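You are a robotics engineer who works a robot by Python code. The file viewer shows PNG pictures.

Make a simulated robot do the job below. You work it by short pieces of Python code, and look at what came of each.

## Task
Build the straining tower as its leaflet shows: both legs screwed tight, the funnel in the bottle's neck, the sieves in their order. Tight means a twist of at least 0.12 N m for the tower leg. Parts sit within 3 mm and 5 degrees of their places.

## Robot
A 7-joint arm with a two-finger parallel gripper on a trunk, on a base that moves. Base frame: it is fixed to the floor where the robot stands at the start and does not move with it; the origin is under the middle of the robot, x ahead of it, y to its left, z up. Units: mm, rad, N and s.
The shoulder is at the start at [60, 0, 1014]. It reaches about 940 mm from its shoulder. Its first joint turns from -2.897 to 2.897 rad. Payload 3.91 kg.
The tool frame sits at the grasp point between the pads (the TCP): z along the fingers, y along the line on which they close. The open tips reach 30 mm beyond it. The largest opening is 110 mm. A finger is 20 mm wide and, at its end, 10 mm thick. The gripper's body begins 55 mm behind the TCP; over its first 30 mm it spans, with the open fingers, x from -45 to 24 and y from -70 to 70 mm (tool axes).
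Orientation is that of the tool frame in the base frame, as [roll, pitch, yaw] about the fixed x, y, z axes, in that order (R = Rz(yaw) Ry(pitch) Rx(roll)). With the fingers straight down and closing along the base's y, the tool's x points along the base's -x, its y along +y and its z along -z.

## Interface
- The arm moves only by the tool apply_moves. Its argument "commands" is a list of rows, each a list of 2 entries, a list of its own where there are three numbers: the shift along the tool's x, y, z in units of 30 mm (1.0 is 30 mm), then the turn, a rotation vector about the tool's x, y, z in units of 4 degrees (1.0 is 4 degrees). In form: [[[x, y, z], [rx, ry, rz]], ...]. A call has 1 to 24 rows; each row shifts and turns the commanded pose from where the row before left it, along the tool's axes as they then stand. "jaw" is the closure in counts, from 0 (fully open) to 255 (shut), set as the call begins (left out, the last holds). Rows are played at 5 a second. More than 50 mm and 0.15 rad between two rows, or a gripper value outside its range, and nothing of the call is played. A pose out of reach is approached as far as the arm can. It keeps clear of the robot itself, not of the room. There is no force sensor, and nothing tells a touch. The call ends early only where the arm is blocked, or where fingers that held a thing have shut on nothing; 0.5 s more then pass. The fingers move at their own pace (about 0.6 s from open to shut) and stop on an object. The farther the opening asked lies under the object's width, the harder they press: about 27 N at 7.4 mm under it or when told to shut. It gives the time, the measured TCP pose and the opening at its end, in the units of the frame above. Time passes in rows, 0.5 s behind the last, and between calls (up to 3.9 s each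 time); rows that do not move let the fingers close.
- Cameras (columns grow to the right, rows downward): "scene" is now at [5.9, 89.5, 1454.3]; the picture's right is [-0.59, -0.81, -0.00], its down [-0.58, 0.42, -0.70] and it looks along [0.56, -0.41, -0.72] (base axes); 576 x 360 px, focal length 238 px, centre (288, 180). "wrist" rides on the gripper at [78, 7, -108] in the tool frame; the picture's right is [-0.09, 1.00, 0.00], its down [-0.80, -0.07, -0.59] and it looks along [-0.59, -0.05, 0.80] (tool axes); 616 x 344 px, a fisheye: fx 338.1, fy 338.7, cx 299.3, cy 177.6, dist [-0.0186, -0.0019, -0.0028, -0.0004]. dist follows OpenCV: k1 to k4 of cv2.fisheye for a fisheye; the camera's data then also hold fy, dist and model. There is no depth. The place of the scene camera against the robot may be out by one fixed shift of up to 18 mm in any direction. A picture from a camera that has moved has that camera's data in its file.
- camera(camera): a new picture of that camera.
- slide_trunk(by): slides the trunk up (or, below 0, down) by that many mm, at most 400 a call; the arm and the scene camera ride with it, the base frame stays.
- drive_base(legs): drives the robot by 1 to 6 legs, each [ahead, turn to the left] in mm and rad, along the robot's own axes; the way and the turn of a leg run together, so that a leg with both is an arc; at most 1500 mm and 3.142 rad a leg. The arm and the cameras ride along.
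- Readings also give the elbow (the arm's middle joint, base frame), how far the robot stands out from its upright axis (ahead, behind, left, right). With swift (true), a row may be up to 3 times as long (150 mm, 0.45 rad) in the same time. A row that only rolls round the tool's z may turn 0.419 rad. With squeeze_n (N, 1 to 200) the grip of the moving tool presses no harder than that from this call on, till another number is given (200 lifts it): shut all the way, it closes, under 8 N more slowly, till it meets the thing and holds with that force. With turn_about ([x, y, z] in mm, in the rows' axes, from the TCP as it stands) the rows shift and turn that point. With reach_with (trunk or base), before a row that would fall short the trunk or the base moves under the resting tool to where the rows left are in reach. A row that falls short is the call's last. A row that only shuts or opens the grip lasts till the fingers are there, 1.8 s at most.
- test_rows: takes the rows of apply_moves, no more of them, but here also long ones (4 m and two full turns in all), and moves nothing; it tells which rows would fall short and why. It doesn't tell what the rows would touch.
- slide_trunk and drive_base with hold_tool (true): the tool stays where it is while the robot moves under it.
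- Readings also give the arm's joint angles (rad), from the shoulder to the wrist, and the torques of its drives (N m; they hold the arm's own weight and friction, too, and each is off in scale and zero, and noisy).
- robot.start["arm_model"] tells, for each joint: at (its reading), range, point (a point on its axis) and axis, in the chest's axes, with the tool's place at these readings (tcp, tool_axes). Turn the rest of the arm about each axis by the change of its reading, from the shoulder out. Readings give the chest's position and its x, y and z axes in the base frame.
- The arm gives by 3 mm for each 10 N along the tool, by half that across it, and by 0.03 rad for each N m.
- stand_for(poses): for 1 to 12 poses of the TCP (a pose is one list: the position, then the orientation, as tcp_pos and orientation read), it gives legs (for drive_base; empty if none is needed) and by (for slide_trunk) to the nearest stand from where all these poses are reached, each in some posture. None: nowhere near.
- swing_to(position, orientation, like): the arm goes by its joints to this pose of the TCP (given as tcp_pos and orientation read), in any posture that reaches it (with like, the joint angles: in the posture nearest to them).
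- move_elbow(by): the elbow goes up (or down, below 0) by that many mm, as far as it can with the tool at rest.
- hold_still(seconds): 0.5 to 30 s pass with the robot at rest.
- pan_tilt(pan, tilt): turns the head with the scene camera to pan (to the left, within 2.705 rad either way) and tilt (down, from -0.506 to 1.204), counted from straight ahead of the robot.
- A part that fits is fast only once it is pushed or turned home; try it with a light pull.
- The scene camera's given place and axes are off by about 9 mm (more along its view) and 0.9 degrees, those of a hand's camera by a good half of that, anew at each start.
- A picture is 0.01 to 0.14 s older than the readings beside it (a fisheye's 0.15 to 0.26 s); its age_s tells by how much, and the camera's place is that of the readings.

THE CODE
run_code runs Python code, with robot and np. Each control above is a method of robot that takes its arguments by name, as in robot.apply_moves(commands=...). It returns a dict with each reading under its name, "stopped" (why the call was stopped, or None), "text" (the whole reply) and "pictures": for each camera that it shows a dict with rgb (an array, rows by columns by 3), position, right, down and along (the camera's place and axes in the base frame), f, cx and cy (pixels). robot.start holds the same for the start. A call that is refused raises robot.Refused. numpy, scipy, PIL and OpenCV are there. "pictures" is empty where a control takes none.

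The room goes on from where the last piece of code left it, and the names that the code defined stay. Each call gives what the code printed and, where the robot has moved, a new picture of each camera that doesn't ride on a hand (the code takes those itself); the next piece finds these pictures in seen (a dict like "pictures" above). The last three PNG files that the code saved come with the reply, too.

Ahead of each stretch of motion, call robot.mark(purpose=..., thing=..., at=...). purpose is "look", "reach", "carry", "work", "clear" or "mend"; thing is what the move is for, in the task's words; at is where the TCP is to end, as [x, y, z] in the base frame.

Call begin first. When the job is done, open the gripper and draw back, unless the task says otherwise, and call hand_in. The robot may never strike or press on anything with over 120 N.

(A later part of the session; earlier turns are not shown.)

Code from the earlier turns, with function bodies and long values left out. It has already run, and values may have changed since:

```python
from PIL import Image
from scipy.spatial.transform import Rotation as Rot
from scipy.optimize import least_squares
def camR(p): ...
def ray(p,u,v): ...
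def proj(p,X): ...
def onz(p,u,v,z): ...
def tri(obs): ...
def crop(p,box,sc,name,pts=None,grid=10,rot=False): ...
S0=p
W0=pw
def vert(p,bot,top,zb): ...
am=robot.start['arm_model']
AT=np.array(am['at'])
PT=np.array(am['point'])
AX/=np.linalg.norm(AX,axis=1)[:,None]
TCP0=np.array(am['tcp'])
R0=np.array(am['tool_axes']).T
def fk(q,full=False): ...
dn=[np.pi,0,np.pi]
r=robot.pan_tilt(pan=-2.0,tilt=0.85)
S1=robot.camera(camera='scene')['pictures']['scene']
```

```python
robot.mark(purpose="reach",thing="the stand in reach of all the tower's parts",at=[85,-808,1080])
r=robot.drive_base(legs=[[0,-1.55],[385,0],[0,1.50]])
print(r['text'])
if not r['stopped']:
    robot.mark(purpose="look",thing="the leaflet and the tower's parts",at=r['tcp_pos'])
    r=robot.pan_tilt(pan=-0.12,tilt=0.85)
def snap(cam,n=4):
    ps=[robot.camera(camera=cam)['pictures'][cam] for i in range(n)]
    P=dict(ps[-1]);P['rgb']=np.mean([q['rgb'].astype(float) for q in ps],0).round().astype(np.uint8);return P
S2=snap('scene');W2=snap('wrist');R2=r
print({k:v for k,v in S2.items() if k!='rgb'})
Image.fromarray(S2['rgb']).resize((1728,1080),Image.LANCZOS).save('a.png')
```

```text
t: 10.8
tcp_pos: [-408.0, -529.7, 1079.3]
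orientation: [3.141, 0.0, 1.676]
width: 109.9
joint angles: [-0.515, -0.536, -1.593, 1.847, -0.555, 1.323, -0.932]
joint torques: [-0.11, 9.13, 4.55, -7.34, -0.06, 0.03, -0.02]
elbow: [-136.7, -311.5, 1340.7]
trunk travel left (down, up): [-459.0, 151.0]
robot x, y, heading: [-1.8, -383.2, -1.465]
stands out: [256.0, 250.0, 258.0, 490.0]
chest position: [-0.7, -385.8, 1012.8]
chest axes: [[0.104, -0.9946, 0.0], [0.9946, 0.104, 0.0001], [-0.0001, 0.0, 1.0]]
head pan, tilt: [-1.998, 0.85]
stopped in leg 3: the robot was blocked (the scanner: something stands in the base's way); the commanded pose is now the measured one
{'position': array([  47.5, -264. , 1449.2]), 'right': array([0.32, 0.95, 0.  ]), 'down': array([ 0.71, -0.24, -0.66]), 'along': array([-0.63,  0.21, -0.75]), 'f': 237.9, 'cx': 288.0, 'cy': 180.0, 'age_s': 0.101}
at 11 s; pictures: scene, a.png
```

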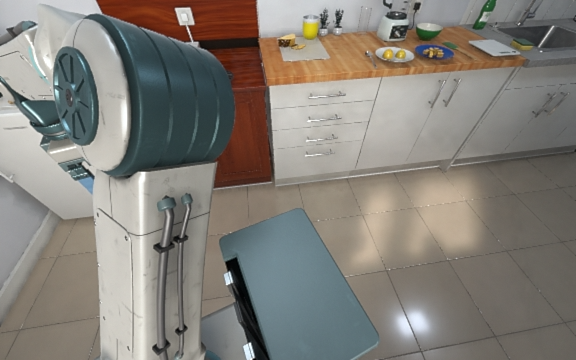

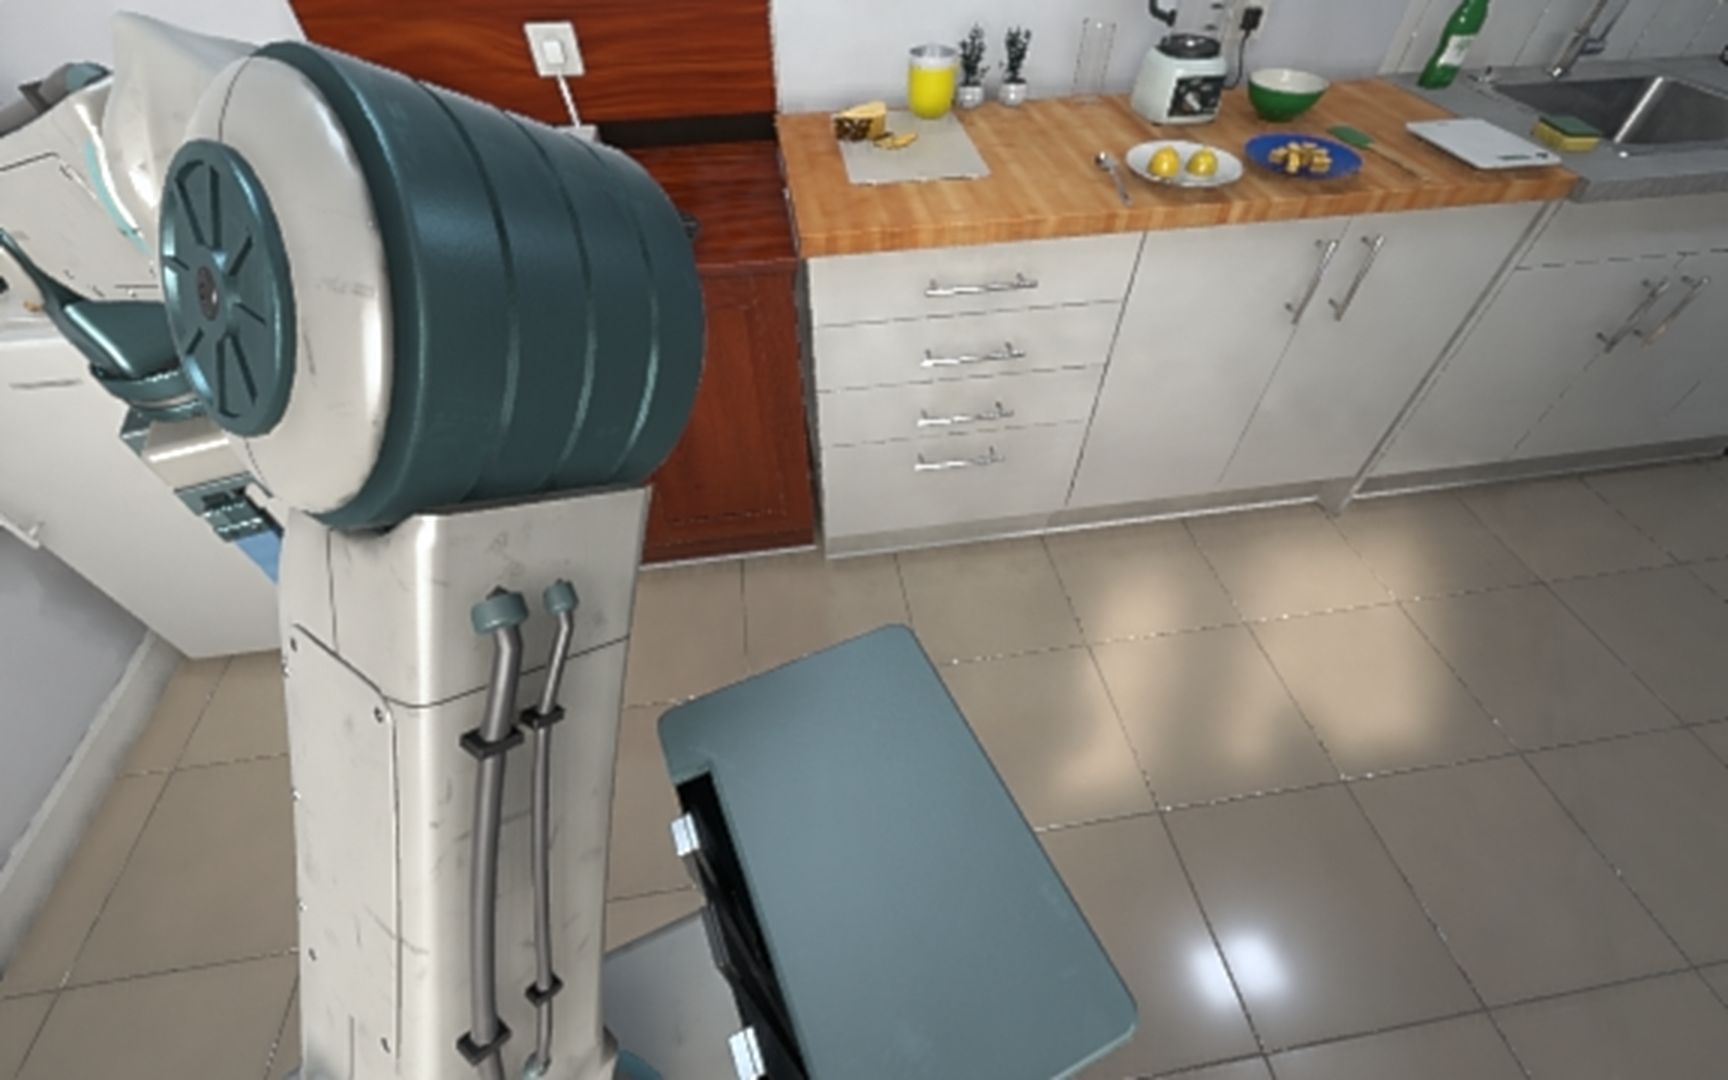

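```python
robot.mark(purpose="look",thing="the bench, the leaflet and the tower's parts",at=r['tcp_pos'])
r=robot.pan_tilt(pan=1.25,tilt=1.0)
print(r['text'])
S3=snap('scene',8)
print({k:v for k,v in S3.items() if k!='rgb'})
Image.fromarray(S3['rgb']).resize((1728,1080),Image.LANCZOS).save('a.png')
```

```text
t: 14.0
tcp_pos: [-408.0, -529.7, 1079.3]
orientation: [3.141, 0.0, 1.676]
width: 109.9
joint angles: [-0.515, -0.536, -1.593, 1.847, -0.555, 1.323, -0.932]
joint torques: [0.0, 9.12, 4.39, -7.34, -0.01, 0.03, -0.03]
elbow: [-136.7, -311.5, 1340.7]
trunk travel left (down, up): [-459.0, 151.0]
robot x, y, heading: [-1.8, -383.2, -1.465]
stands out: [256.0, 250.0, 266.0, 490.0]
chest position: [-0.7, -385.8, 1012.8]
chest axes: [[0.1041, -0.9946, 0.0], [0.9946, 0.1041, 0.0001], [-0.0001, 0.0, 1.0]]
head pan, tilt: [1.25, 1.0]
{'position': array([ 225.1, -313.9, 1435.4]), 'right': array([-0.22, -0.98,  0.  ]), 'down': array([-0.82,  0.18, -0.54]), 'along': array([ 0.53, -0.12, -0.84]), 'f': 237.9, 'cx': 288.0, 'cy': 180.0, 'age_s': 0.098}
at 14 s; pictures: scene, a.png
```

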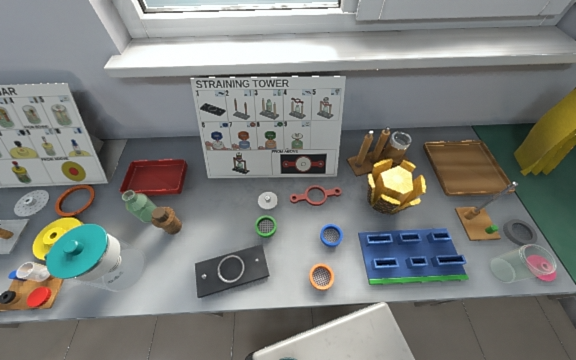

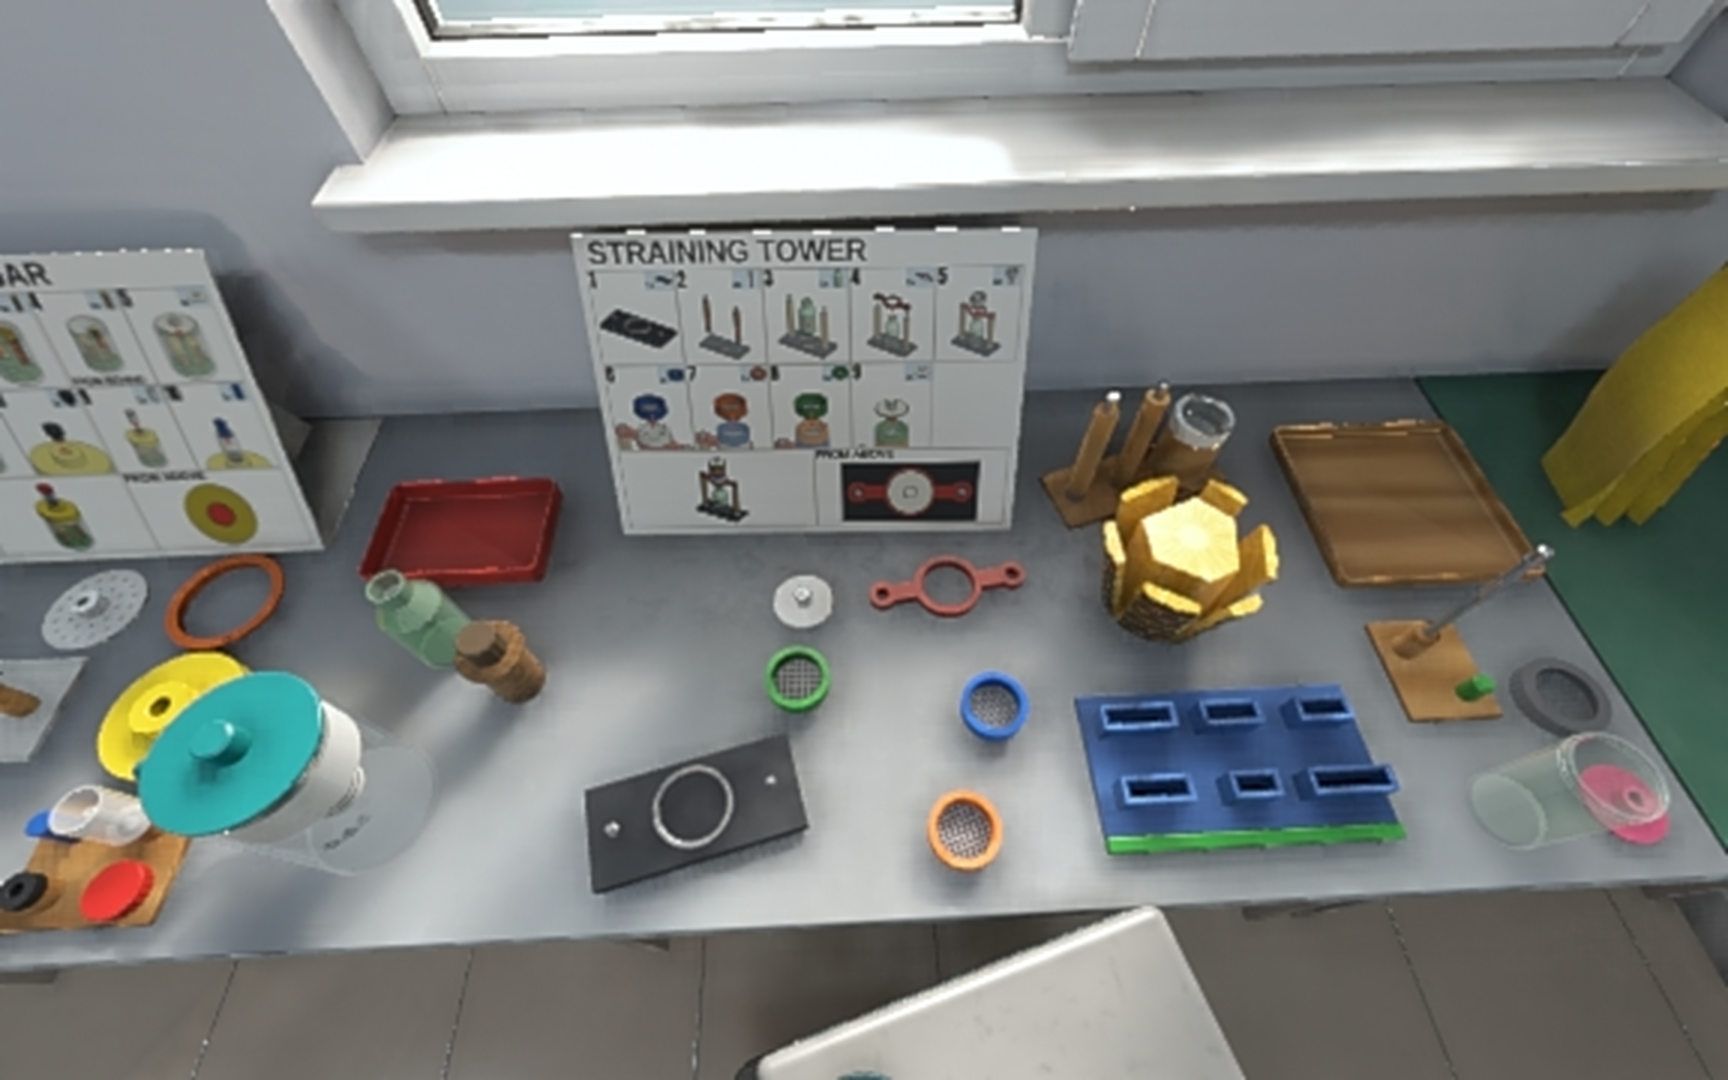

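```python
crop(S3,(185,70,352,185),9,'a.png')
crop(S3,(335,115,440,225),11,'b.png')
crop(S3,(110,175,350,305),7,'c.png')
for z in (785,830,853): print(z,onz(S3,385,303,z),onz(S3,252,355,z))
print(onz(S3,200,312,785),onz(S3,450,298,785))
```

```text
785 [ 234.04 -558.17  785.  ] [ 202.18 -227.48  785.  ]
830 [ 233.42 -541.27  830.  ] [ 203.76 -233.46  830.  ]
853 [ 233.11 -532.63  853.  ] [ 204.57 -236.52  853.  ]
[ 311.68 -117.11  785.  ] [ 209.74 -719.32  785.  ]
at 14 s; pictures: a.png, b.png, c.png
```

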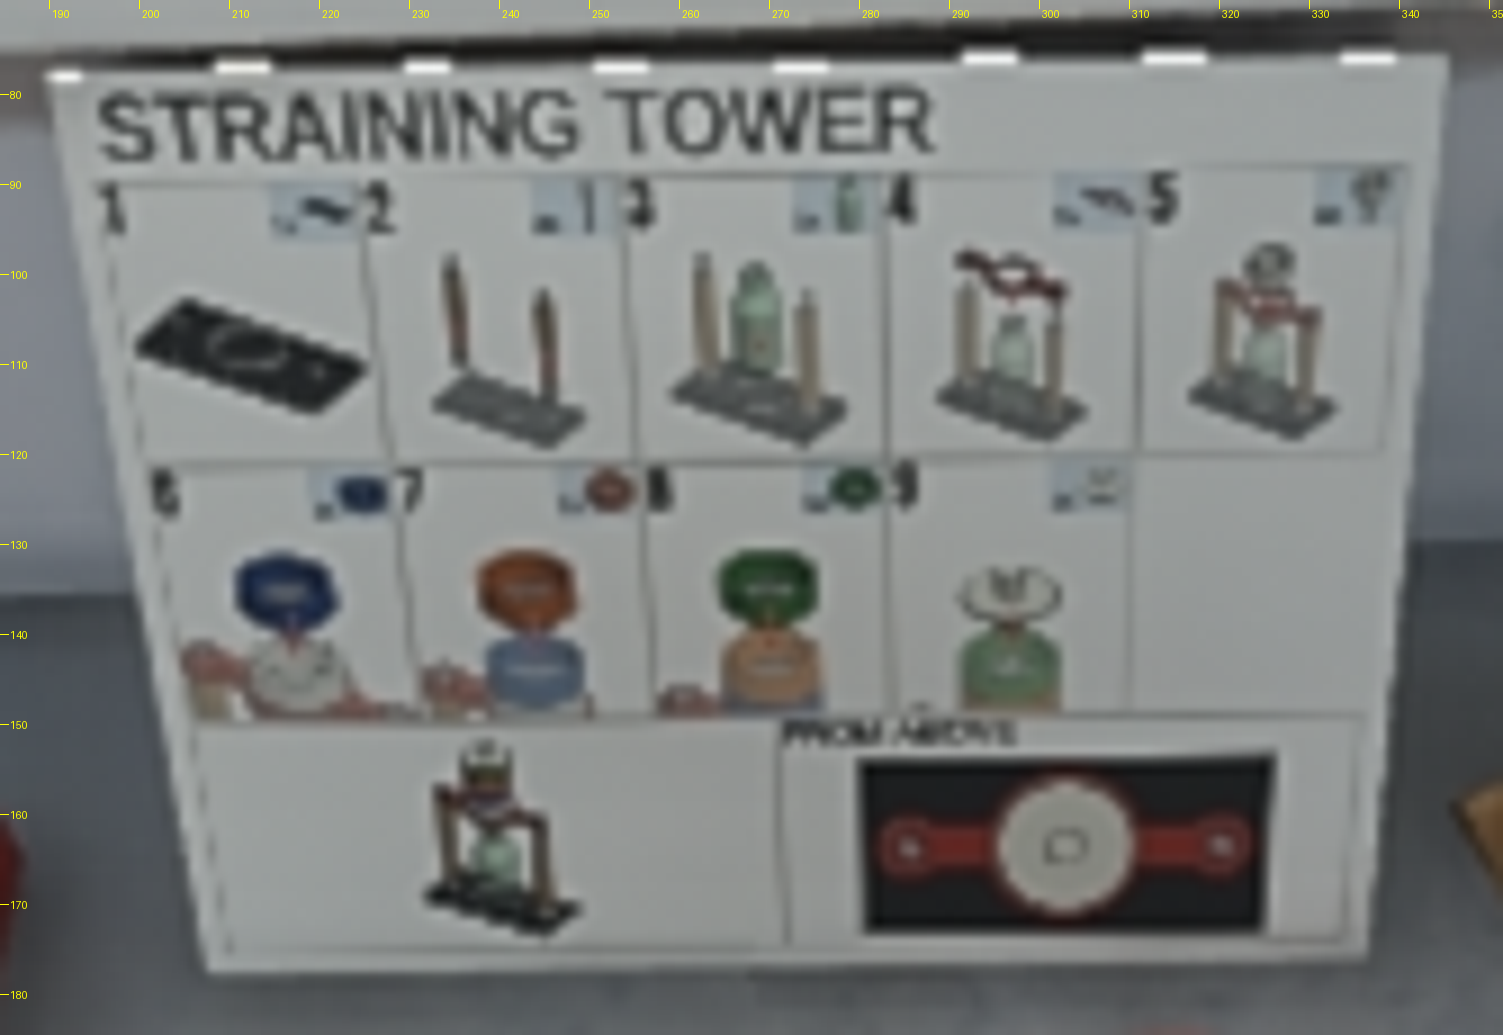

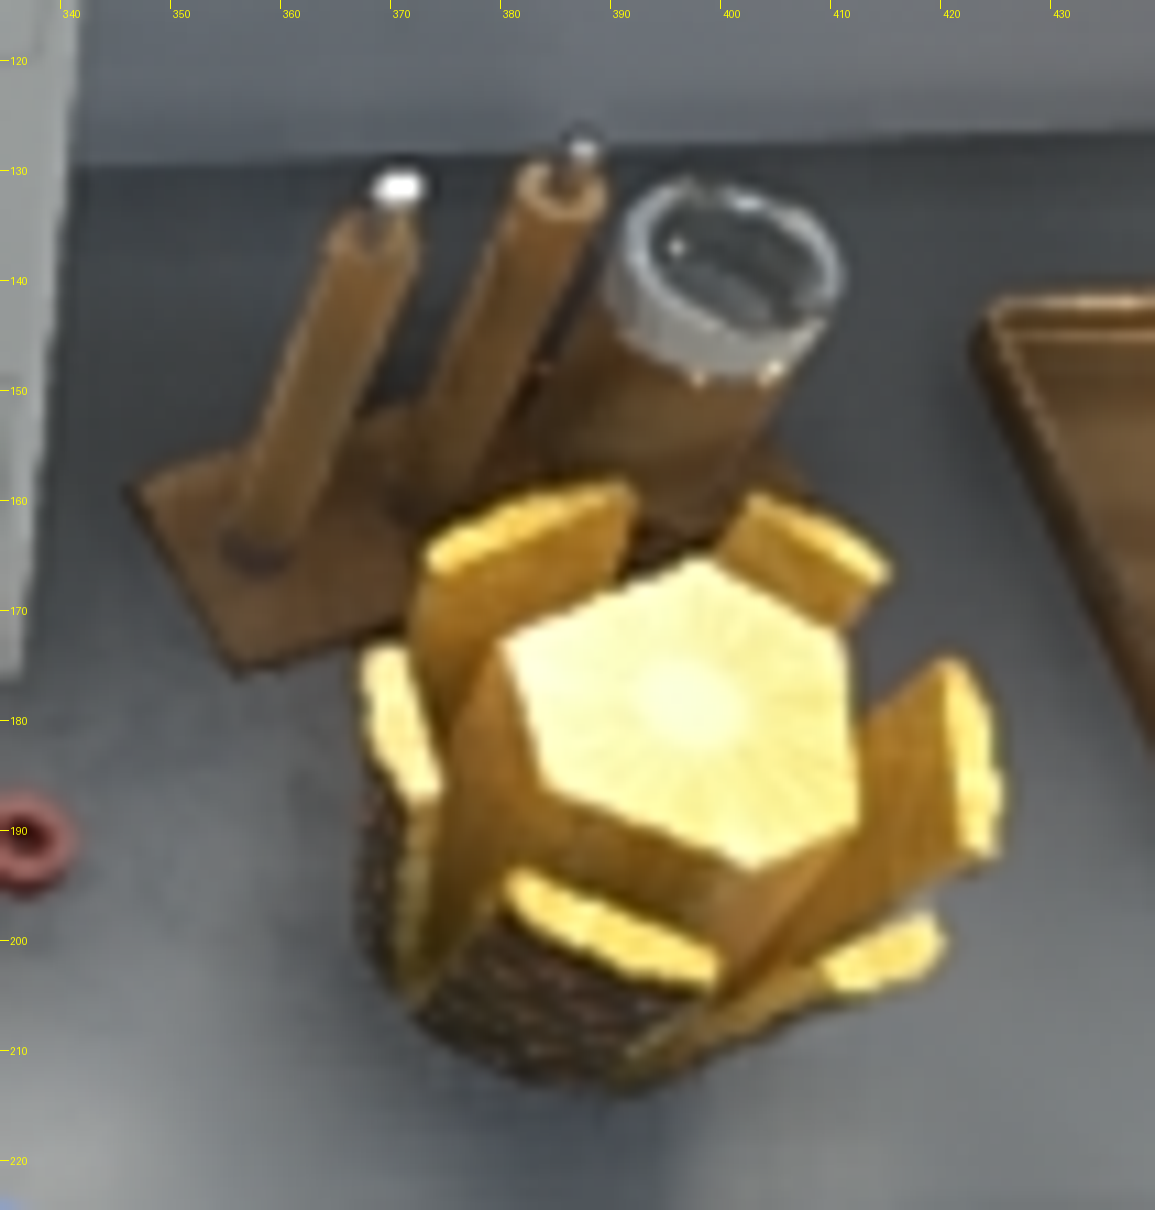

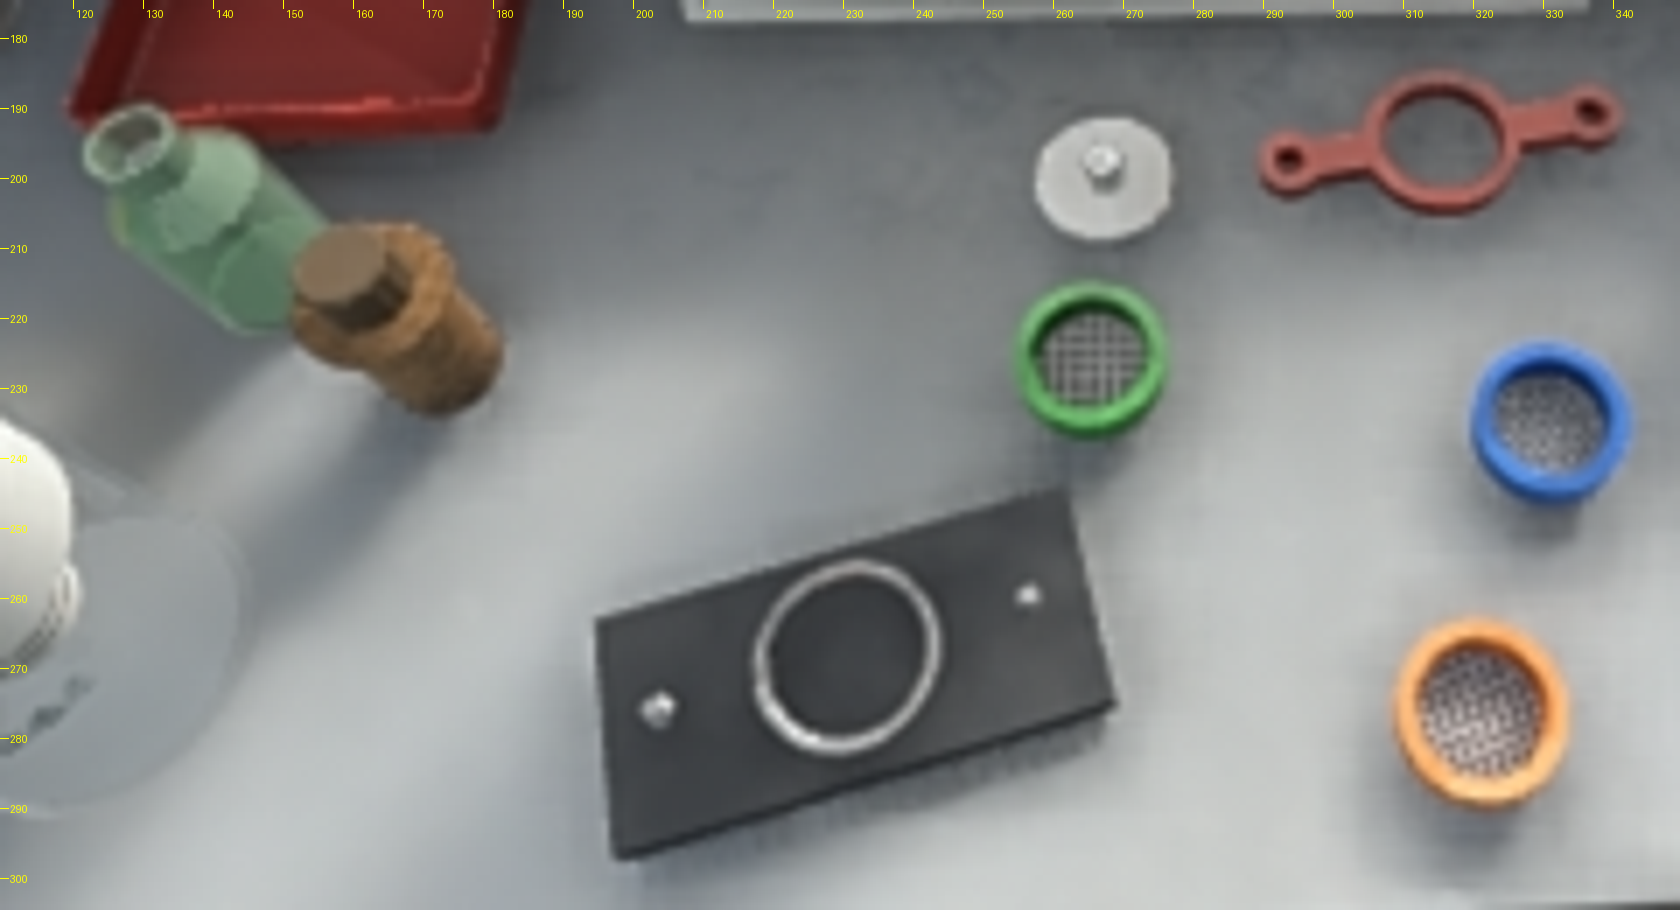

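```python
robot.mark(purpose="reach",thing="the stand in reach of all the tower's parts",at=[80,-808,1190])
r=robot.slide_trunk(by=110)
print(r['text'])
if not r['stopped']:
    r=robot.drive_base(legs=[[0,1.41]])
    print(r['text'])
if not r['stopped']:
    robot.mark(purpose="look",thing="the tower's parts",at=r['tcp_pos'])
    r=robot.pan_tilt(pan=-0.2,tilt=0.95)
S4=snap('scene');W4=snap('wrist');R4=r
print({k:v for k,v in S4.items() if k!='rgb'})
Image.fromarray(S4['rgb']).resize((1728,1080),Image.LANCZOS).save('a.png')
Image.fromarray(W4['rgb']).resize((1232,688),Image.LANCZOS).save('b.png')
```

```text
t: 15.9
tcp_pos: [-405.9, -529.5, 1189.9]
orientation: [3.141, 0.0, 1.676]
width: 109.9
joint angles: [-0.513, -0.538, -1.592, 1.85, -0.557, 1.321, -0.93]
joint torques: [0.52, 9.54, 4.78, -7.39, 0.03, 0.15, -0.04]
elbow: [-138.5, -308.4, 1449.2]
trunk travel left (down, up): [-569.0, 41.0]
robot x, y, heading: [-1.8, -383.2, -1.465]
stands out: [256.0, 250.0, 266.0, 489.0]
chest position: [0.6, -386.0, 1122.8]
chest axes: [[0.1041, -0.9946, 0.0], [0.9946, 0.1041, 0.0], [0.0, 0.0, 1.0]]
head pan, tilt: [1.25, 1.0]
t: 19.6
tcp_pos: [76.1, -811.8, 1190.0]
orientation: [3.141, 0.0, 3.086]
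width: 109.9
joint angles: [-0.513, -0.538, -1.592, 1.847, -0.557, 1.325, -0.93]
joint torques: [0.38, 8.61, 4.91, -7.01, -0.09, 0.0, -0.05]
elbow: [-101.0, -512.9, 1449.2]
trunk travel left (down, up): [-569.0, 41.0]
robot x, y, heading: [3.2, -388.4, -0.061]
stands out: [256.0, 256.0, 266.0, 490.0]
chest position: [0.5, -386.1, 1122.8]
chest axes: [[0.9985, -0.0553, 0.0001], [0.0553, 0.9985, 0.0001], [-0.0001, -0.0001, 1.0]]
head pan, tilt: [1.25, 1.0]
{'position': array([  19.3, -256.1, 1550.1]), 'right': array([-0.25, -0.97, -0.  ]), 'down': array([-0.79,  0.21, -0.58]), 'along': array([ 0.56, -0.15, -0.81]), 'f': 237.9, 'cx': 288.0, 'cy': 180.0, 'age_s': 0.073}
at 22 s; pictures: scene, a.png, b.png
```

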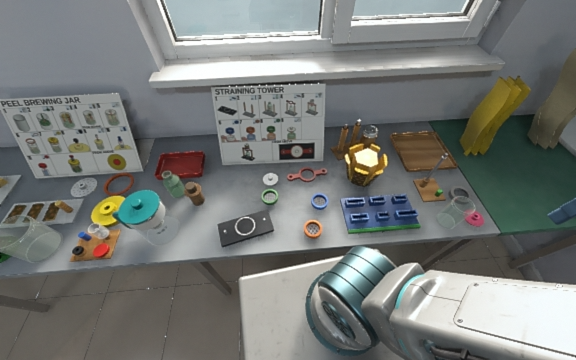

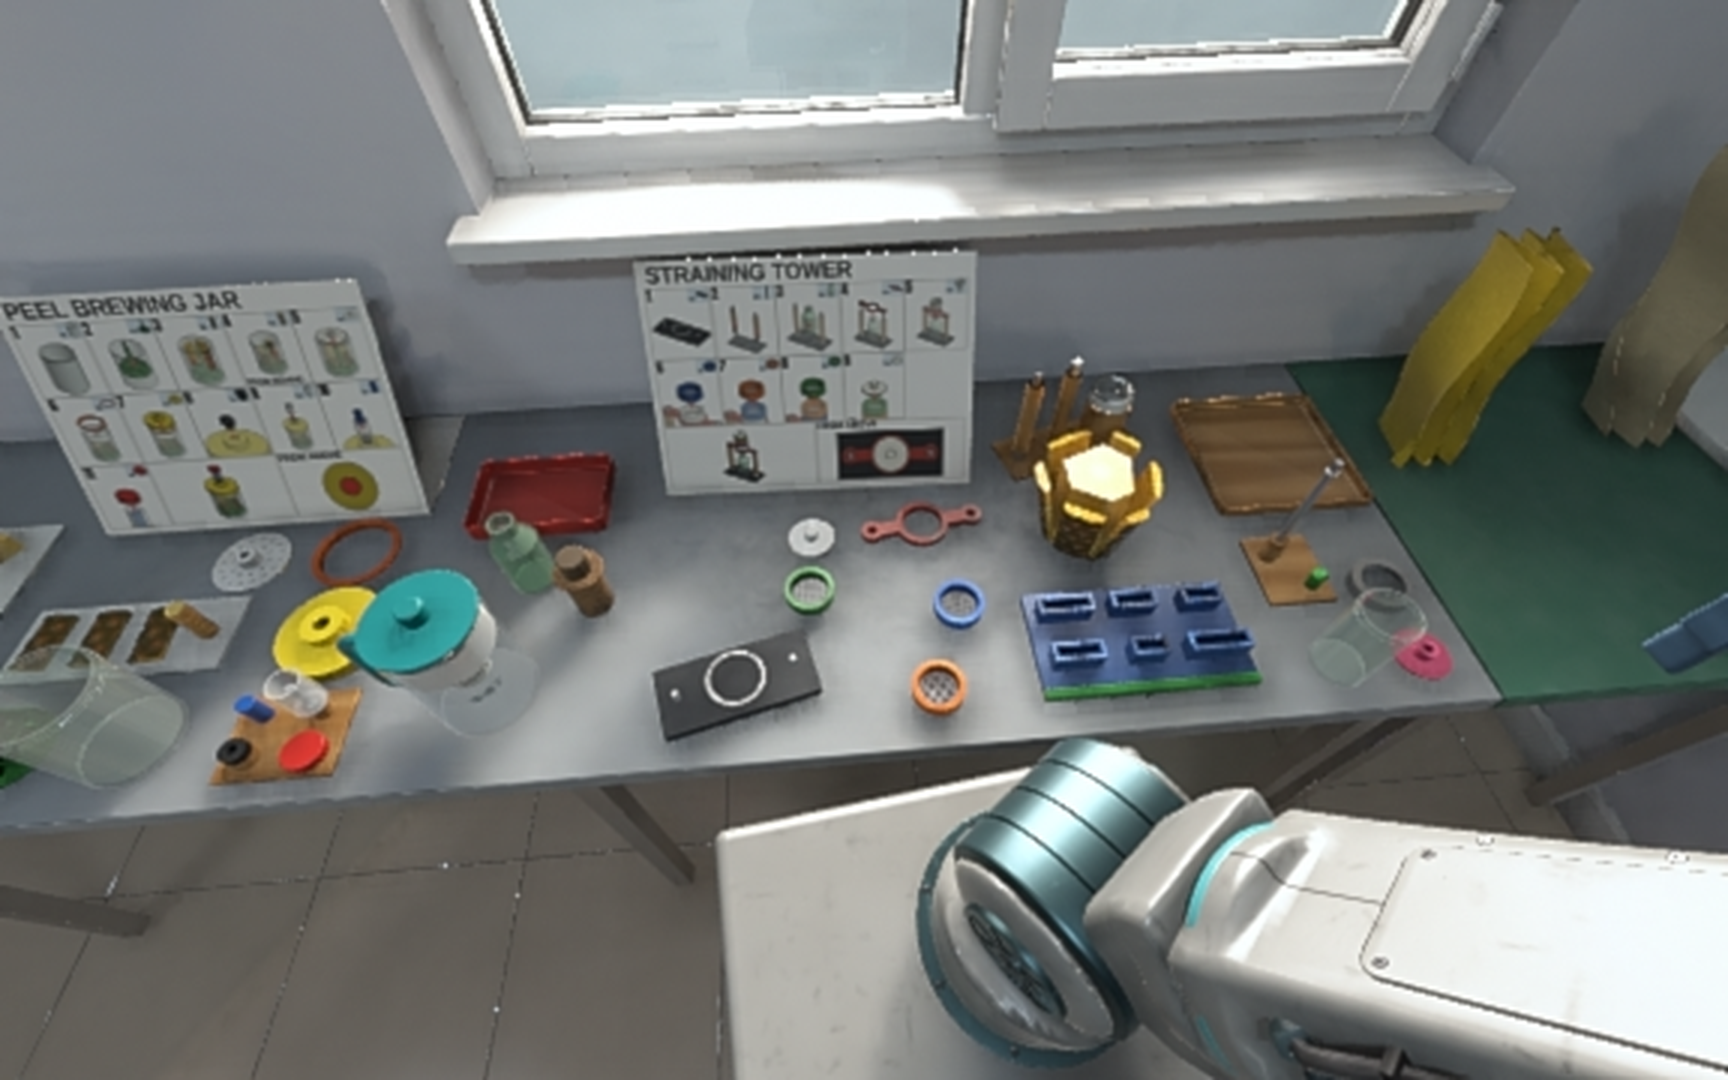

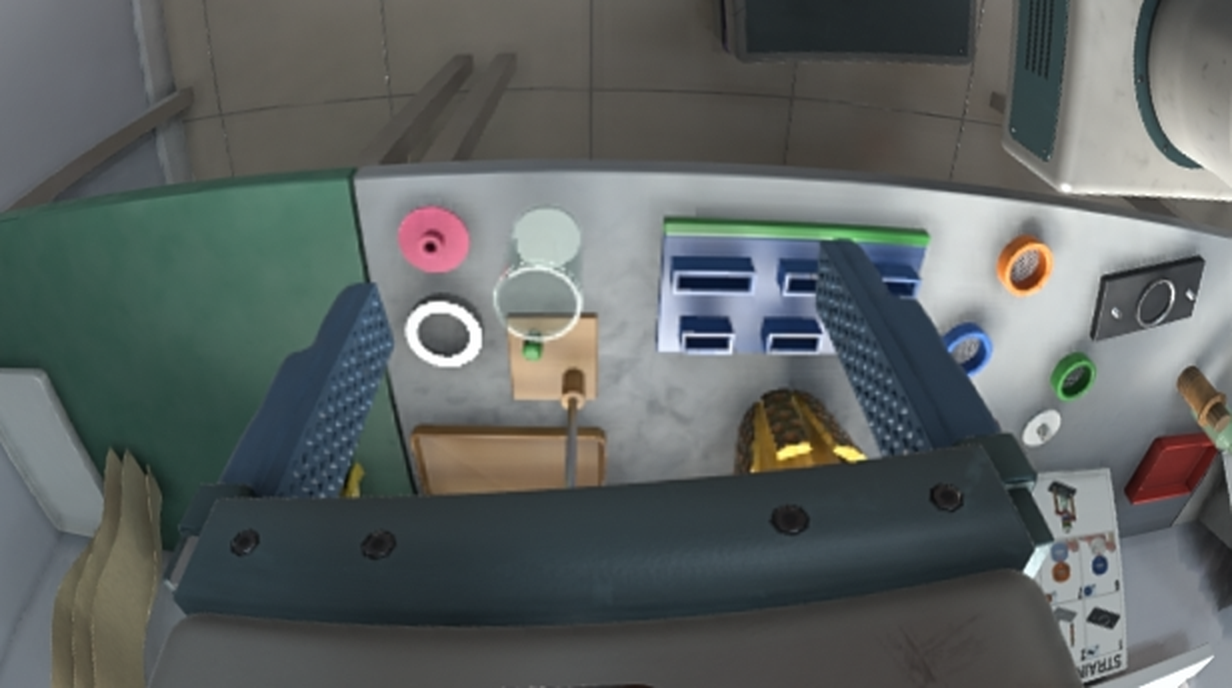

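```python
crop(S4,(280,75,400,195),9,'a.png')
crop(S4,(155,160,335,255),9,'b.png')
crop(W4,(460,105,616,235),9,'c.png')
```

```text
at 22 s; pictures: a.png, b.png, c.png
```

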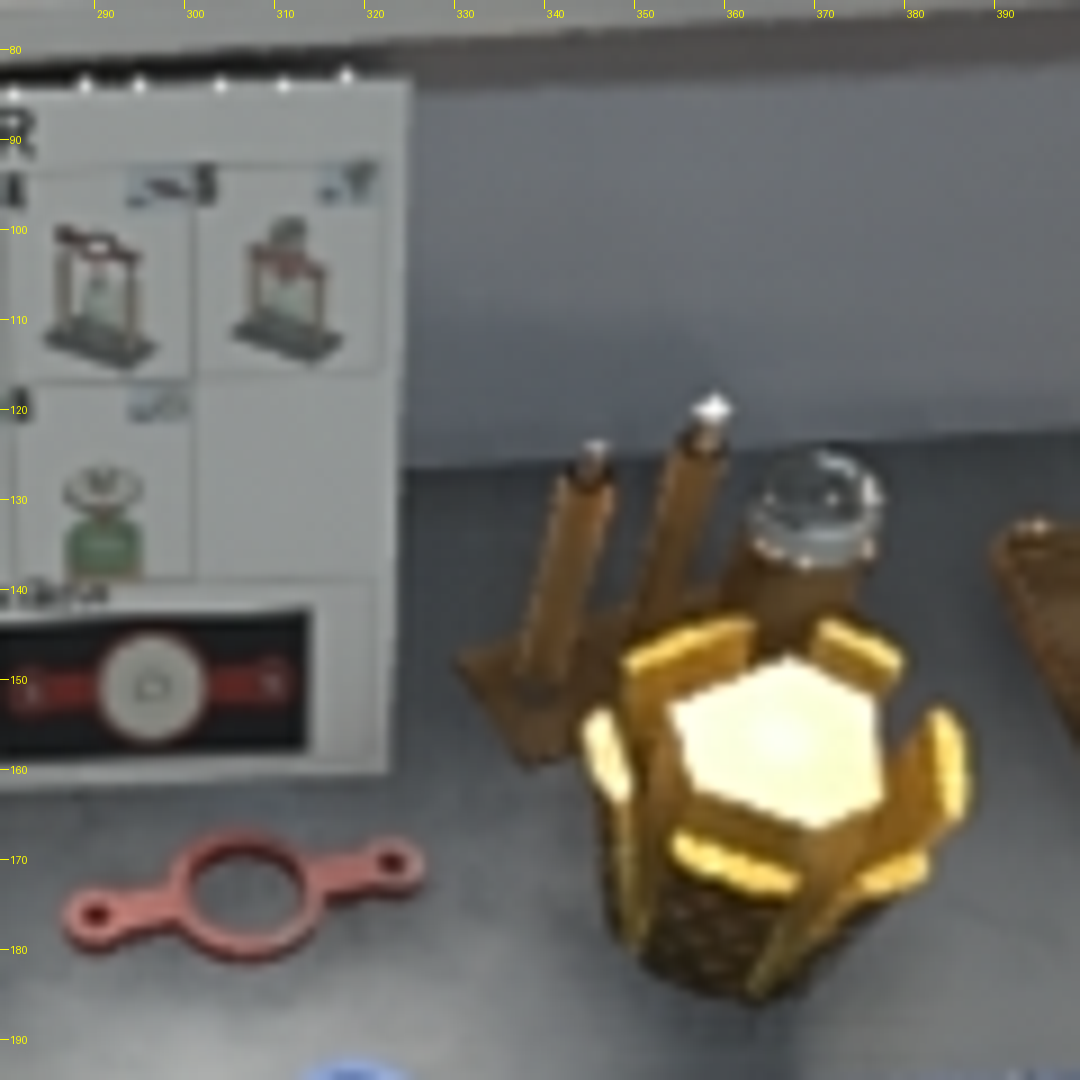

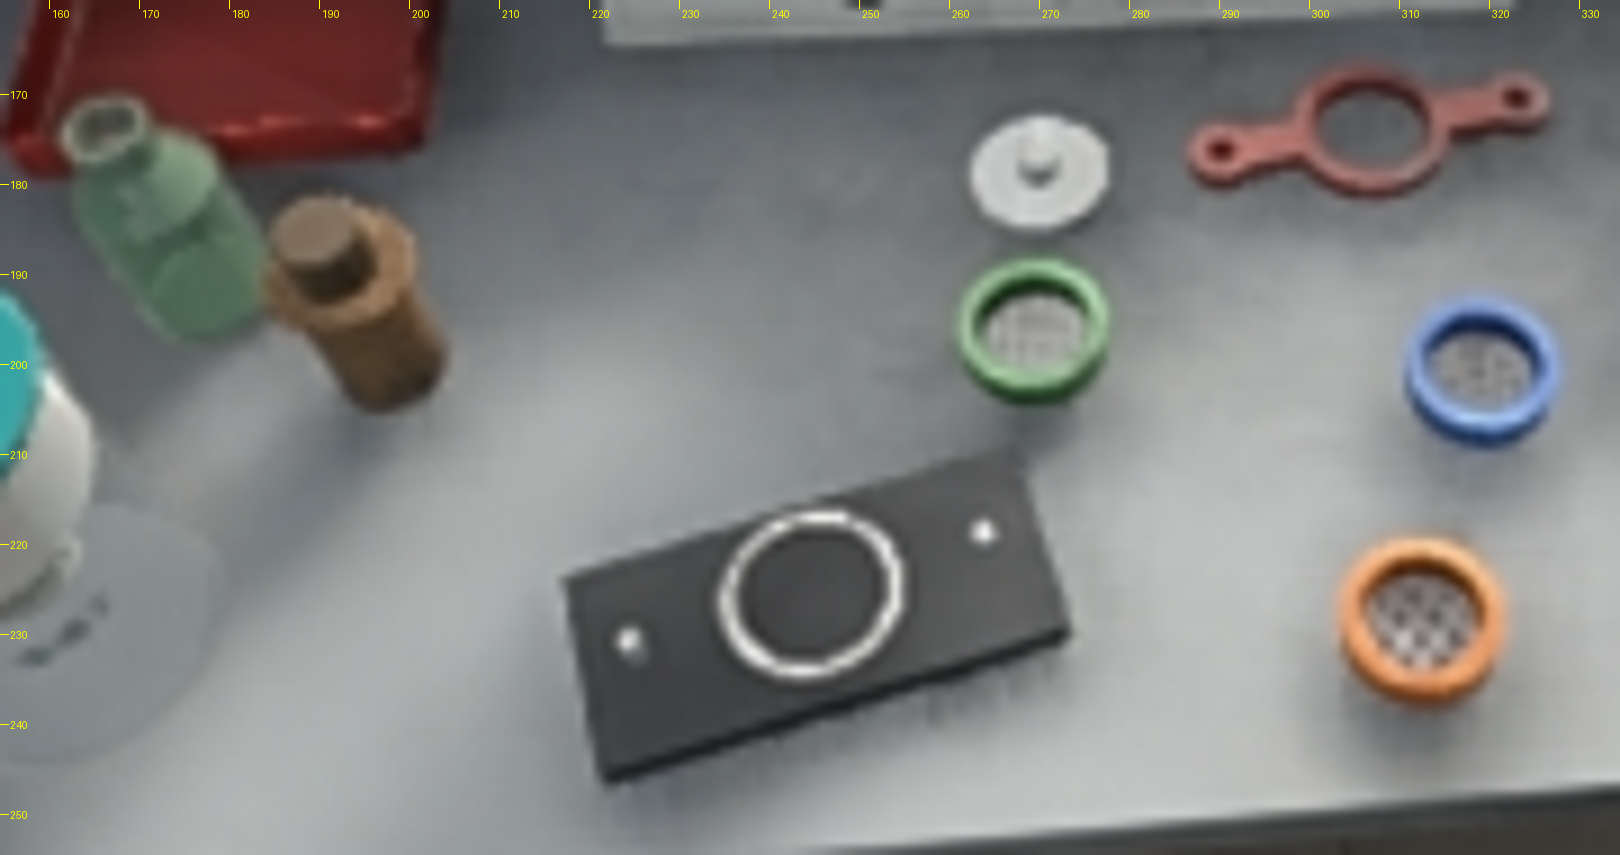

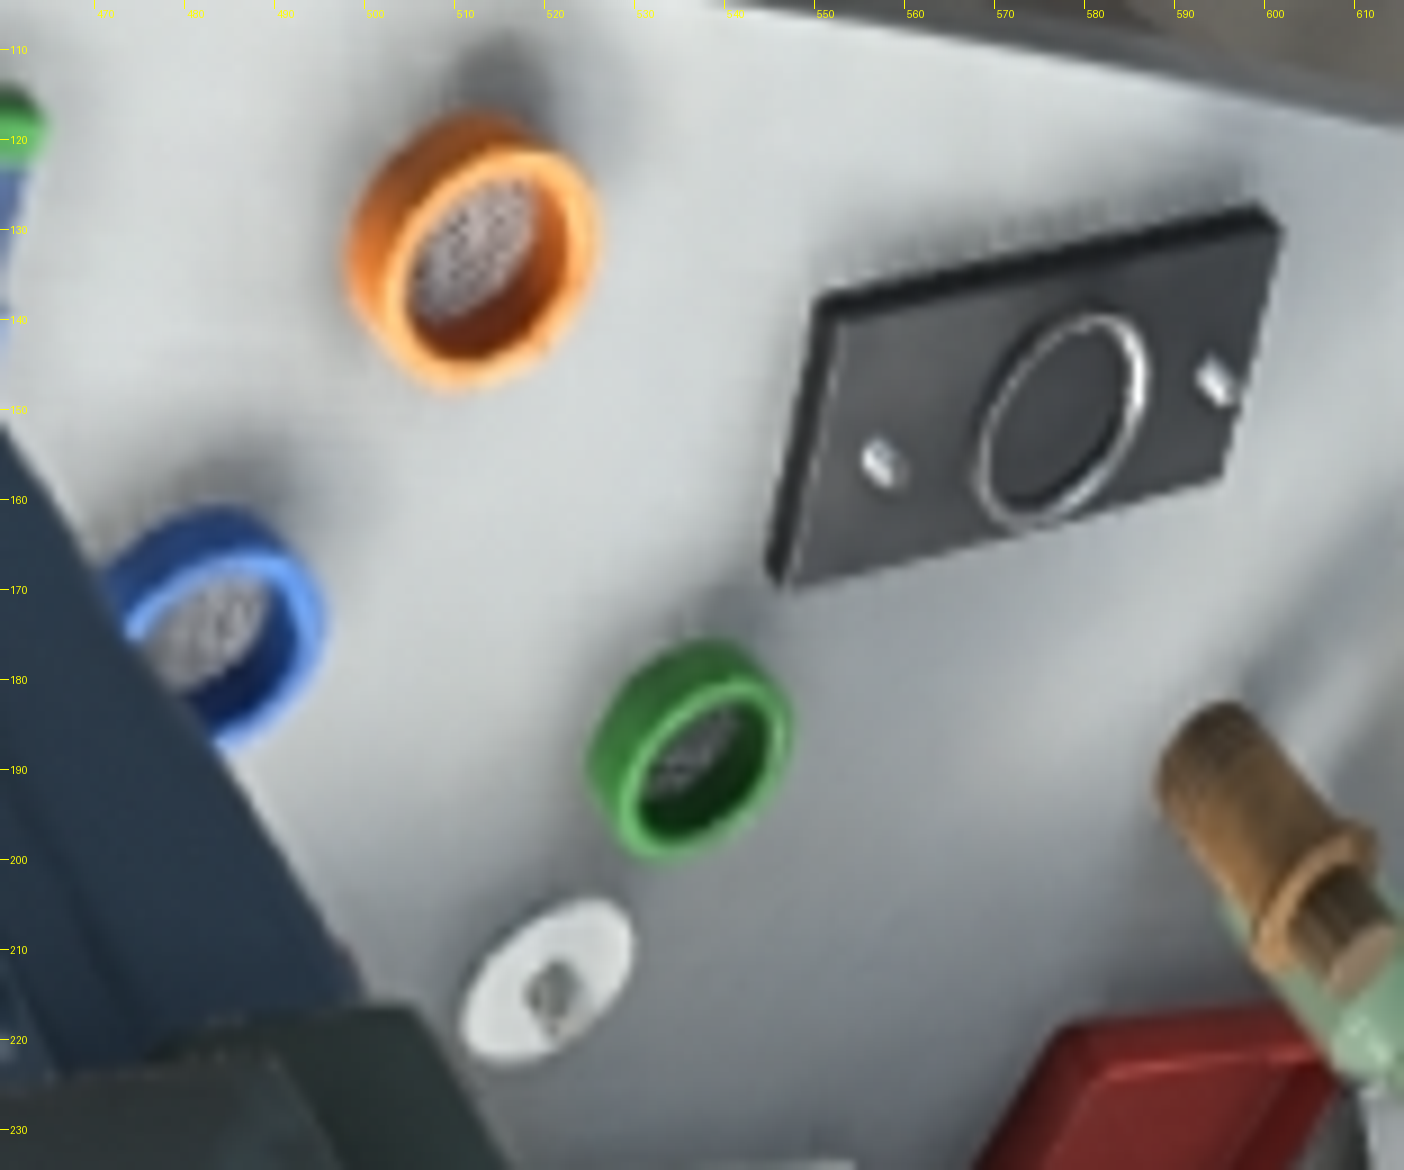

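```python
def cv(x0,y0,sc):
    return lambda X,Y:(x0+X/sc-.5,y0+Y/sc-.5)
PIC=dict(S0=S0,S3=S3,S4=S4,W0=W0,W4=W4)
OBS=[]
def add(pic,f,**kw):
    for k,(X,Y) in kw.items(): OBS.append((pic,k)+f(X,Y))
add('S0',cv(205,70,11),leafTL=(90,276),leafTR=(1196,64),leafBL=(338,1124),leafBR=(1322,832),brL=(1110,1030),brR=(1386,905),brC=(1252,972),lid=(922,1106))
add('S0',cv(315,85,11),pin1=(263,231),pin2=(346,185),fun=(438,283),gold=(566,467),blue=(306,974),rack1=(117,548),rack2=(243,622))
add('S0',cv(155,155,9),c1=(964,588),c2=(1106,733),c3=(1467,468),c4=(1322,346),ring=(1222,513),green=(1287,245),mill=(619,303),bot=(353,269),jug=(303,475))
add('S0',lambda X,Y:(X,Y),orange=(350.5,194.6),sillL=(148.5,90),sillR=(428,42.5))
add('S3',cv(185,70,9),leafTL=(48,76),leafTR=(1449,55),leafBL=(208,973),leafBR=(1368,958))
add('S3',cv(335,115,11),pin1=(399,187),pin2=(583,149),fun=(733,262),gold=(685,710),rack1=(133,487),rack2=(240,670))
add('S3',cv(110,175,7),c1=(594,619),c2=(613,856),c3=(1114,701),c4=(1065,485),ring=(848,657),green=(1091,353),blue=(1552,417),orange=(1481,710),lid=(1103,178),brL=(1290,158),brR=(1591,112),brC=(1443,139),mill=(341,264),bot=(129,143))
add('S3',cv(0,0,3),sillL=(314,204),jug=(213,741))
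add('S4',cv(280,75,9),leafTR=(412,78),leafBR=(389,772),pin1=(597,446),pin2=(713,408),fun=(820,497),gold=(782,740),rack1=(458,660),rack2=(530,768))
add('S4',cv(155,160,9),leafBL=(604,46),c1=(563,579),c2=(604,773),c3=(1070,623),c4=(1015,444),ring=(811,594),green=(1034,323),blue=(1482,365),orange=(1421,617),lid=(1039,171),brL=(1221,149),brR=(1516,97),brC=(1371,128),mill=(316,232),bot=(106,127))
add('S4',cv(0,0,3),sillL=(449,242),sillR=(1515,187),leafTL=(634,260),jug=(408,609))
add('W4',cv(460,105,9),orange=(490,267),green=(704,768),lid=(548,982),c1=(1222,478),c2=(1283,232),c3=(838,318),c4=(789,588),ring=(1062,422),mill=(1364,956))
add('W0',cv(250,150,10),orange=(641,364),blue=(341,845))
add('W0',cv(380,150,6),c3=(86,250),c2=(682,154),bot=(882,875),jug=(1269,742))
def corr(p,c):
    q=dict(p);M=camR(p);q['position']=np.array(p['position'])+M@c[:3]
    M2=M@Rot.from_rotvec(c[3:6]/1000).as_matrix();q['right'],q['down'],q['along']=M2.T
    if len(c)>6: q['position']=q['position']+c[6:9]
    return q
names=sorted({o[1] for o in OBS})
X0={n:tri([(PIC[o[0]],o[2],o[3]) for o in OBS if o[1]==n])[0] for n in names}
def res(x):
    cs,cw=x[:9],x[9:15];P={k:corr(v,cs if k[0]=='S' else cw) for k,v in PIC.items()}
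    X=dict(zip(names,x[15:].reshape(-1,3)))
    r=[(proj(P[o[0]],X[o[1]])[0]-o[2:])/0.4 for o in OBS]
    return np.concatenate(r+[cs/[5,5,8,9,9,9,8,8,8],cw/[3,3,4,5,5,5]])
sol=least_squares(res,np.concatenate([np.zeros(15)]+[X0[n] for n in names]),loss='soft_l1')
CS,CW=sol.x[:9],sol.x[9:15];XP=dict(zip(names,sol.x[15:].reshape(-1,3)))
print(CS,CW,np.sqrt(np.mean(sol.fun**2)))
for n in names: print(n,XP[n])
print(W4['right'],W4['position'])
```

```text
[  4.36   2.42  -1.31   5.31  -4.69  -0.6    3.82   1.89 -11.98] [-0.31  0.17 -2.08 -0.93 -3.07 12.43] 1.3462160915079386
blue [ 426.49 -477.47  795.05]
bot [612.52  27.14 884.26]
brC [ 563.93 -474.4   780.05]
brL [ 567.3  -405.77  783.28]
brR [ 560.91 -541.37  784.1 ]
c1 [ 429.65 -108.26  787.25]
c2 [ 347.41 -115.45  787.7 ]
c3 [ 361.52 -293.42  785.59]
c4 [ 442.32 -287.15  788.43]
fun [ 656.52 -772.29  864.58]
gold [ 506.11 -674.27  887.75]
green [ 491.2  -306.03  796.19]
jug [459.84  75.11 959.44]
leafBL [ 701.88 -147.69  776.06]
leafBR [ 618.56 -561.35  775.47]
leafTL [ 850.3  -179.23 1036.59]
leafTR [ 763.88 -590.1  1038.16]
lid [ 576.74 -324.82  781.6 ]
mill [550.38 -46.56 873.52]
orange [ 328.62 -419.91  795.95]
pin1 [ 646.51 -644.62  932.83]
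pin2 [ 651.71 -698.25  933.22]
rack1 [ 675.91 -616.13  779.65]
rack2 [ 605.93 -625.43  776.45]
ring [ 395.38 -201.02  794.5 ]
sillL [ 885.8    22.42 1072.96]
sillR [  674.24 -1268.55  1070.38]
[ 0.14  0.99 -0.  ] [  -1.  -801.  1298.6]
at 22 s; pictures: none, as the robot has not moved
```

```python
from scipy.spatial.transform import Slerp
def Rdown(a,tilt=0):
    # a: azimuth (deg) of the tool's x axis (camera side); tilt (deg): fingers lean away from the camera side
    return Rot.from_euler('xyz',[np.pi,0,np.radians(a)]).as_matrix()@Rot.from_rotvec([0,-np.radians(tilt),0]).as_matrix()
def pose(r): return np.array(r['tcp_pos'],float),Rot.from_euler('xyz',r['orientation']).as_matrix()
def azi(R): return np.degrees(np.arctan2(R[1,0],R[0,0]))
LAST=R4
def path_pts(pts,rad=60):
    pts=[np.array(p,float) for p in pts];out=[pts[0]]
    for i in range(1,len(pts)-1):
        a,b,c=pts[i-1:i+2];la,lc=np.linalg.norm(a-b),np.linalg.norm(c-b)
        A=b+(a-b)/la*min(rad,la*.5);C=b+(c-b)/lc*min(rad,lc*.5)
        for t in np.linspace(0,1,15): out.append((1-t)**2*A+2*t*(1-t)*b+t*t*C)
    out.append(pts[-1]);out=np.array(out)
    s=np.r_[0,np.cumsum(np.linalg.norm(np.diff(out,axis=0),axis=1)+1e-9)]
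    return out,s
def rows_from(poses):
    rows=[]
    for (p0,R0_),(p1,R1) in zip(poses[:-1],poses[1:]):
        rows.append([list(map(float,R0_.T@(p1-p0)/30)),list(map(float,np.degrees(Rot.from_matrix(R0_.T@R1).as_rotvec())/4))])
    return rows
def plan(way,R1=None,dyaw=None,step=40,astep=7.5,rad=60,start=None,rwin=(0,1),nmin=2):
    p0,Ra=start if start else pose(LAST)
    P,s=path_pts([p0]+list(way),rad)
    if R1 is None: R1=Rot.from_rotvec([0,0,np.radians(dyaw or 0)]).as_matrix()@Ra
    if dyaw is None: dyaw=(azi(R1)-azi(Ra)+180)%360-180
    Rz=lambda a:Rot.from_rotvec([0,0,np.radians(a)]).as_matrix()
    w=Rot.from_matrix(Ra.T@Rz(-dyaw)@R1).as_rotvec()
    for n in range(nmin,200):
        v=np.minimum(1,np.minimum(np.arange(1,n+1)/2.2,np.arange(n,0,-1)/2.6));f=np.r_[0,np.cumsum(v)]/v.sum()
        g=np.clip((f-rwin[0])/(rwin[1]-rwin[0]),0,1)
        if np.diff(f).max()*s[-1]<=step and np.diff(g).max()*np.hypot(dyaw,np.degrees(np.linalg.norm(w)))<=astep: break
    poses=[(np.array([np.interp(t*s[-1],s,P[:,k]) for k in range(3)]),Rz(dyaw*u)@Ra@Rot.from_rotvec(w*u).as_matrix()) for t,u in zip(f,g)]
    return rows_from(poses)
def brief(r):
    p,R=pose(r)
    print('t',r['t'],'tcp',p,'az %.2f'%azi(R),'z',np.round(R[:2,2]*1000,1),'w',r['width'],'q',r['joint angles'],'tq',r['joint torques'],'elb',r['elbow'],'chz',r['chest position'][2],r['stopped'] or '')
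def play(rows,quiet=False,**kw):
    global LAST
    for i in range(0,len(rows),24):
        r=robot.apply_moves(commands=rows[i:i+24],**kw);LAST=r
        if r['stopped']: print('STOPPED',r['text']);break
    if not quiet: brief(r)
    return r
def jaw(w): return int(round(np.clip(255*(1-w/110),0,255)))
RD={}
def look(name,show=True,n=3):
    PIC[name]=snap('wrist',n);RD[name]=LAST
    if show: Image.fromarray(PIC[name]['rgb']).resize((1540,860),Image.BICUBIC).save(name+'.png')
rows=plan([[430,-700,1085]],Rdown(160));print(len(rows))
print(robot.test_rows(commands=rows)['text'])
rows=rows_from([pose(LAST),(np.array([646,-645,1000.]),Rdown(148)),(np.array([646,-645,900.]),Rdown(148)),(np.array([656,-772,860.]),Rdown(148)),(np.array([656,-772,980.]),Rdown(148)),(np.array([612,27,1020.]),Rdown(200)),(np.array([612,27,870.]),Rdown(200))])
print(robot.test_rows(commands=rows)['text'])
```

```text
12
every row is in reach
would fall short: row 5, 6 (row 5: joint 1, 2 at its end (1 is at the shoulder); short by 214.0 mm and 0.244 rad; another posture of the arm reaches the last pose; with reach_with the robot looks for a place from which the rows are in reach)
at 22 s; pictures: scene
```

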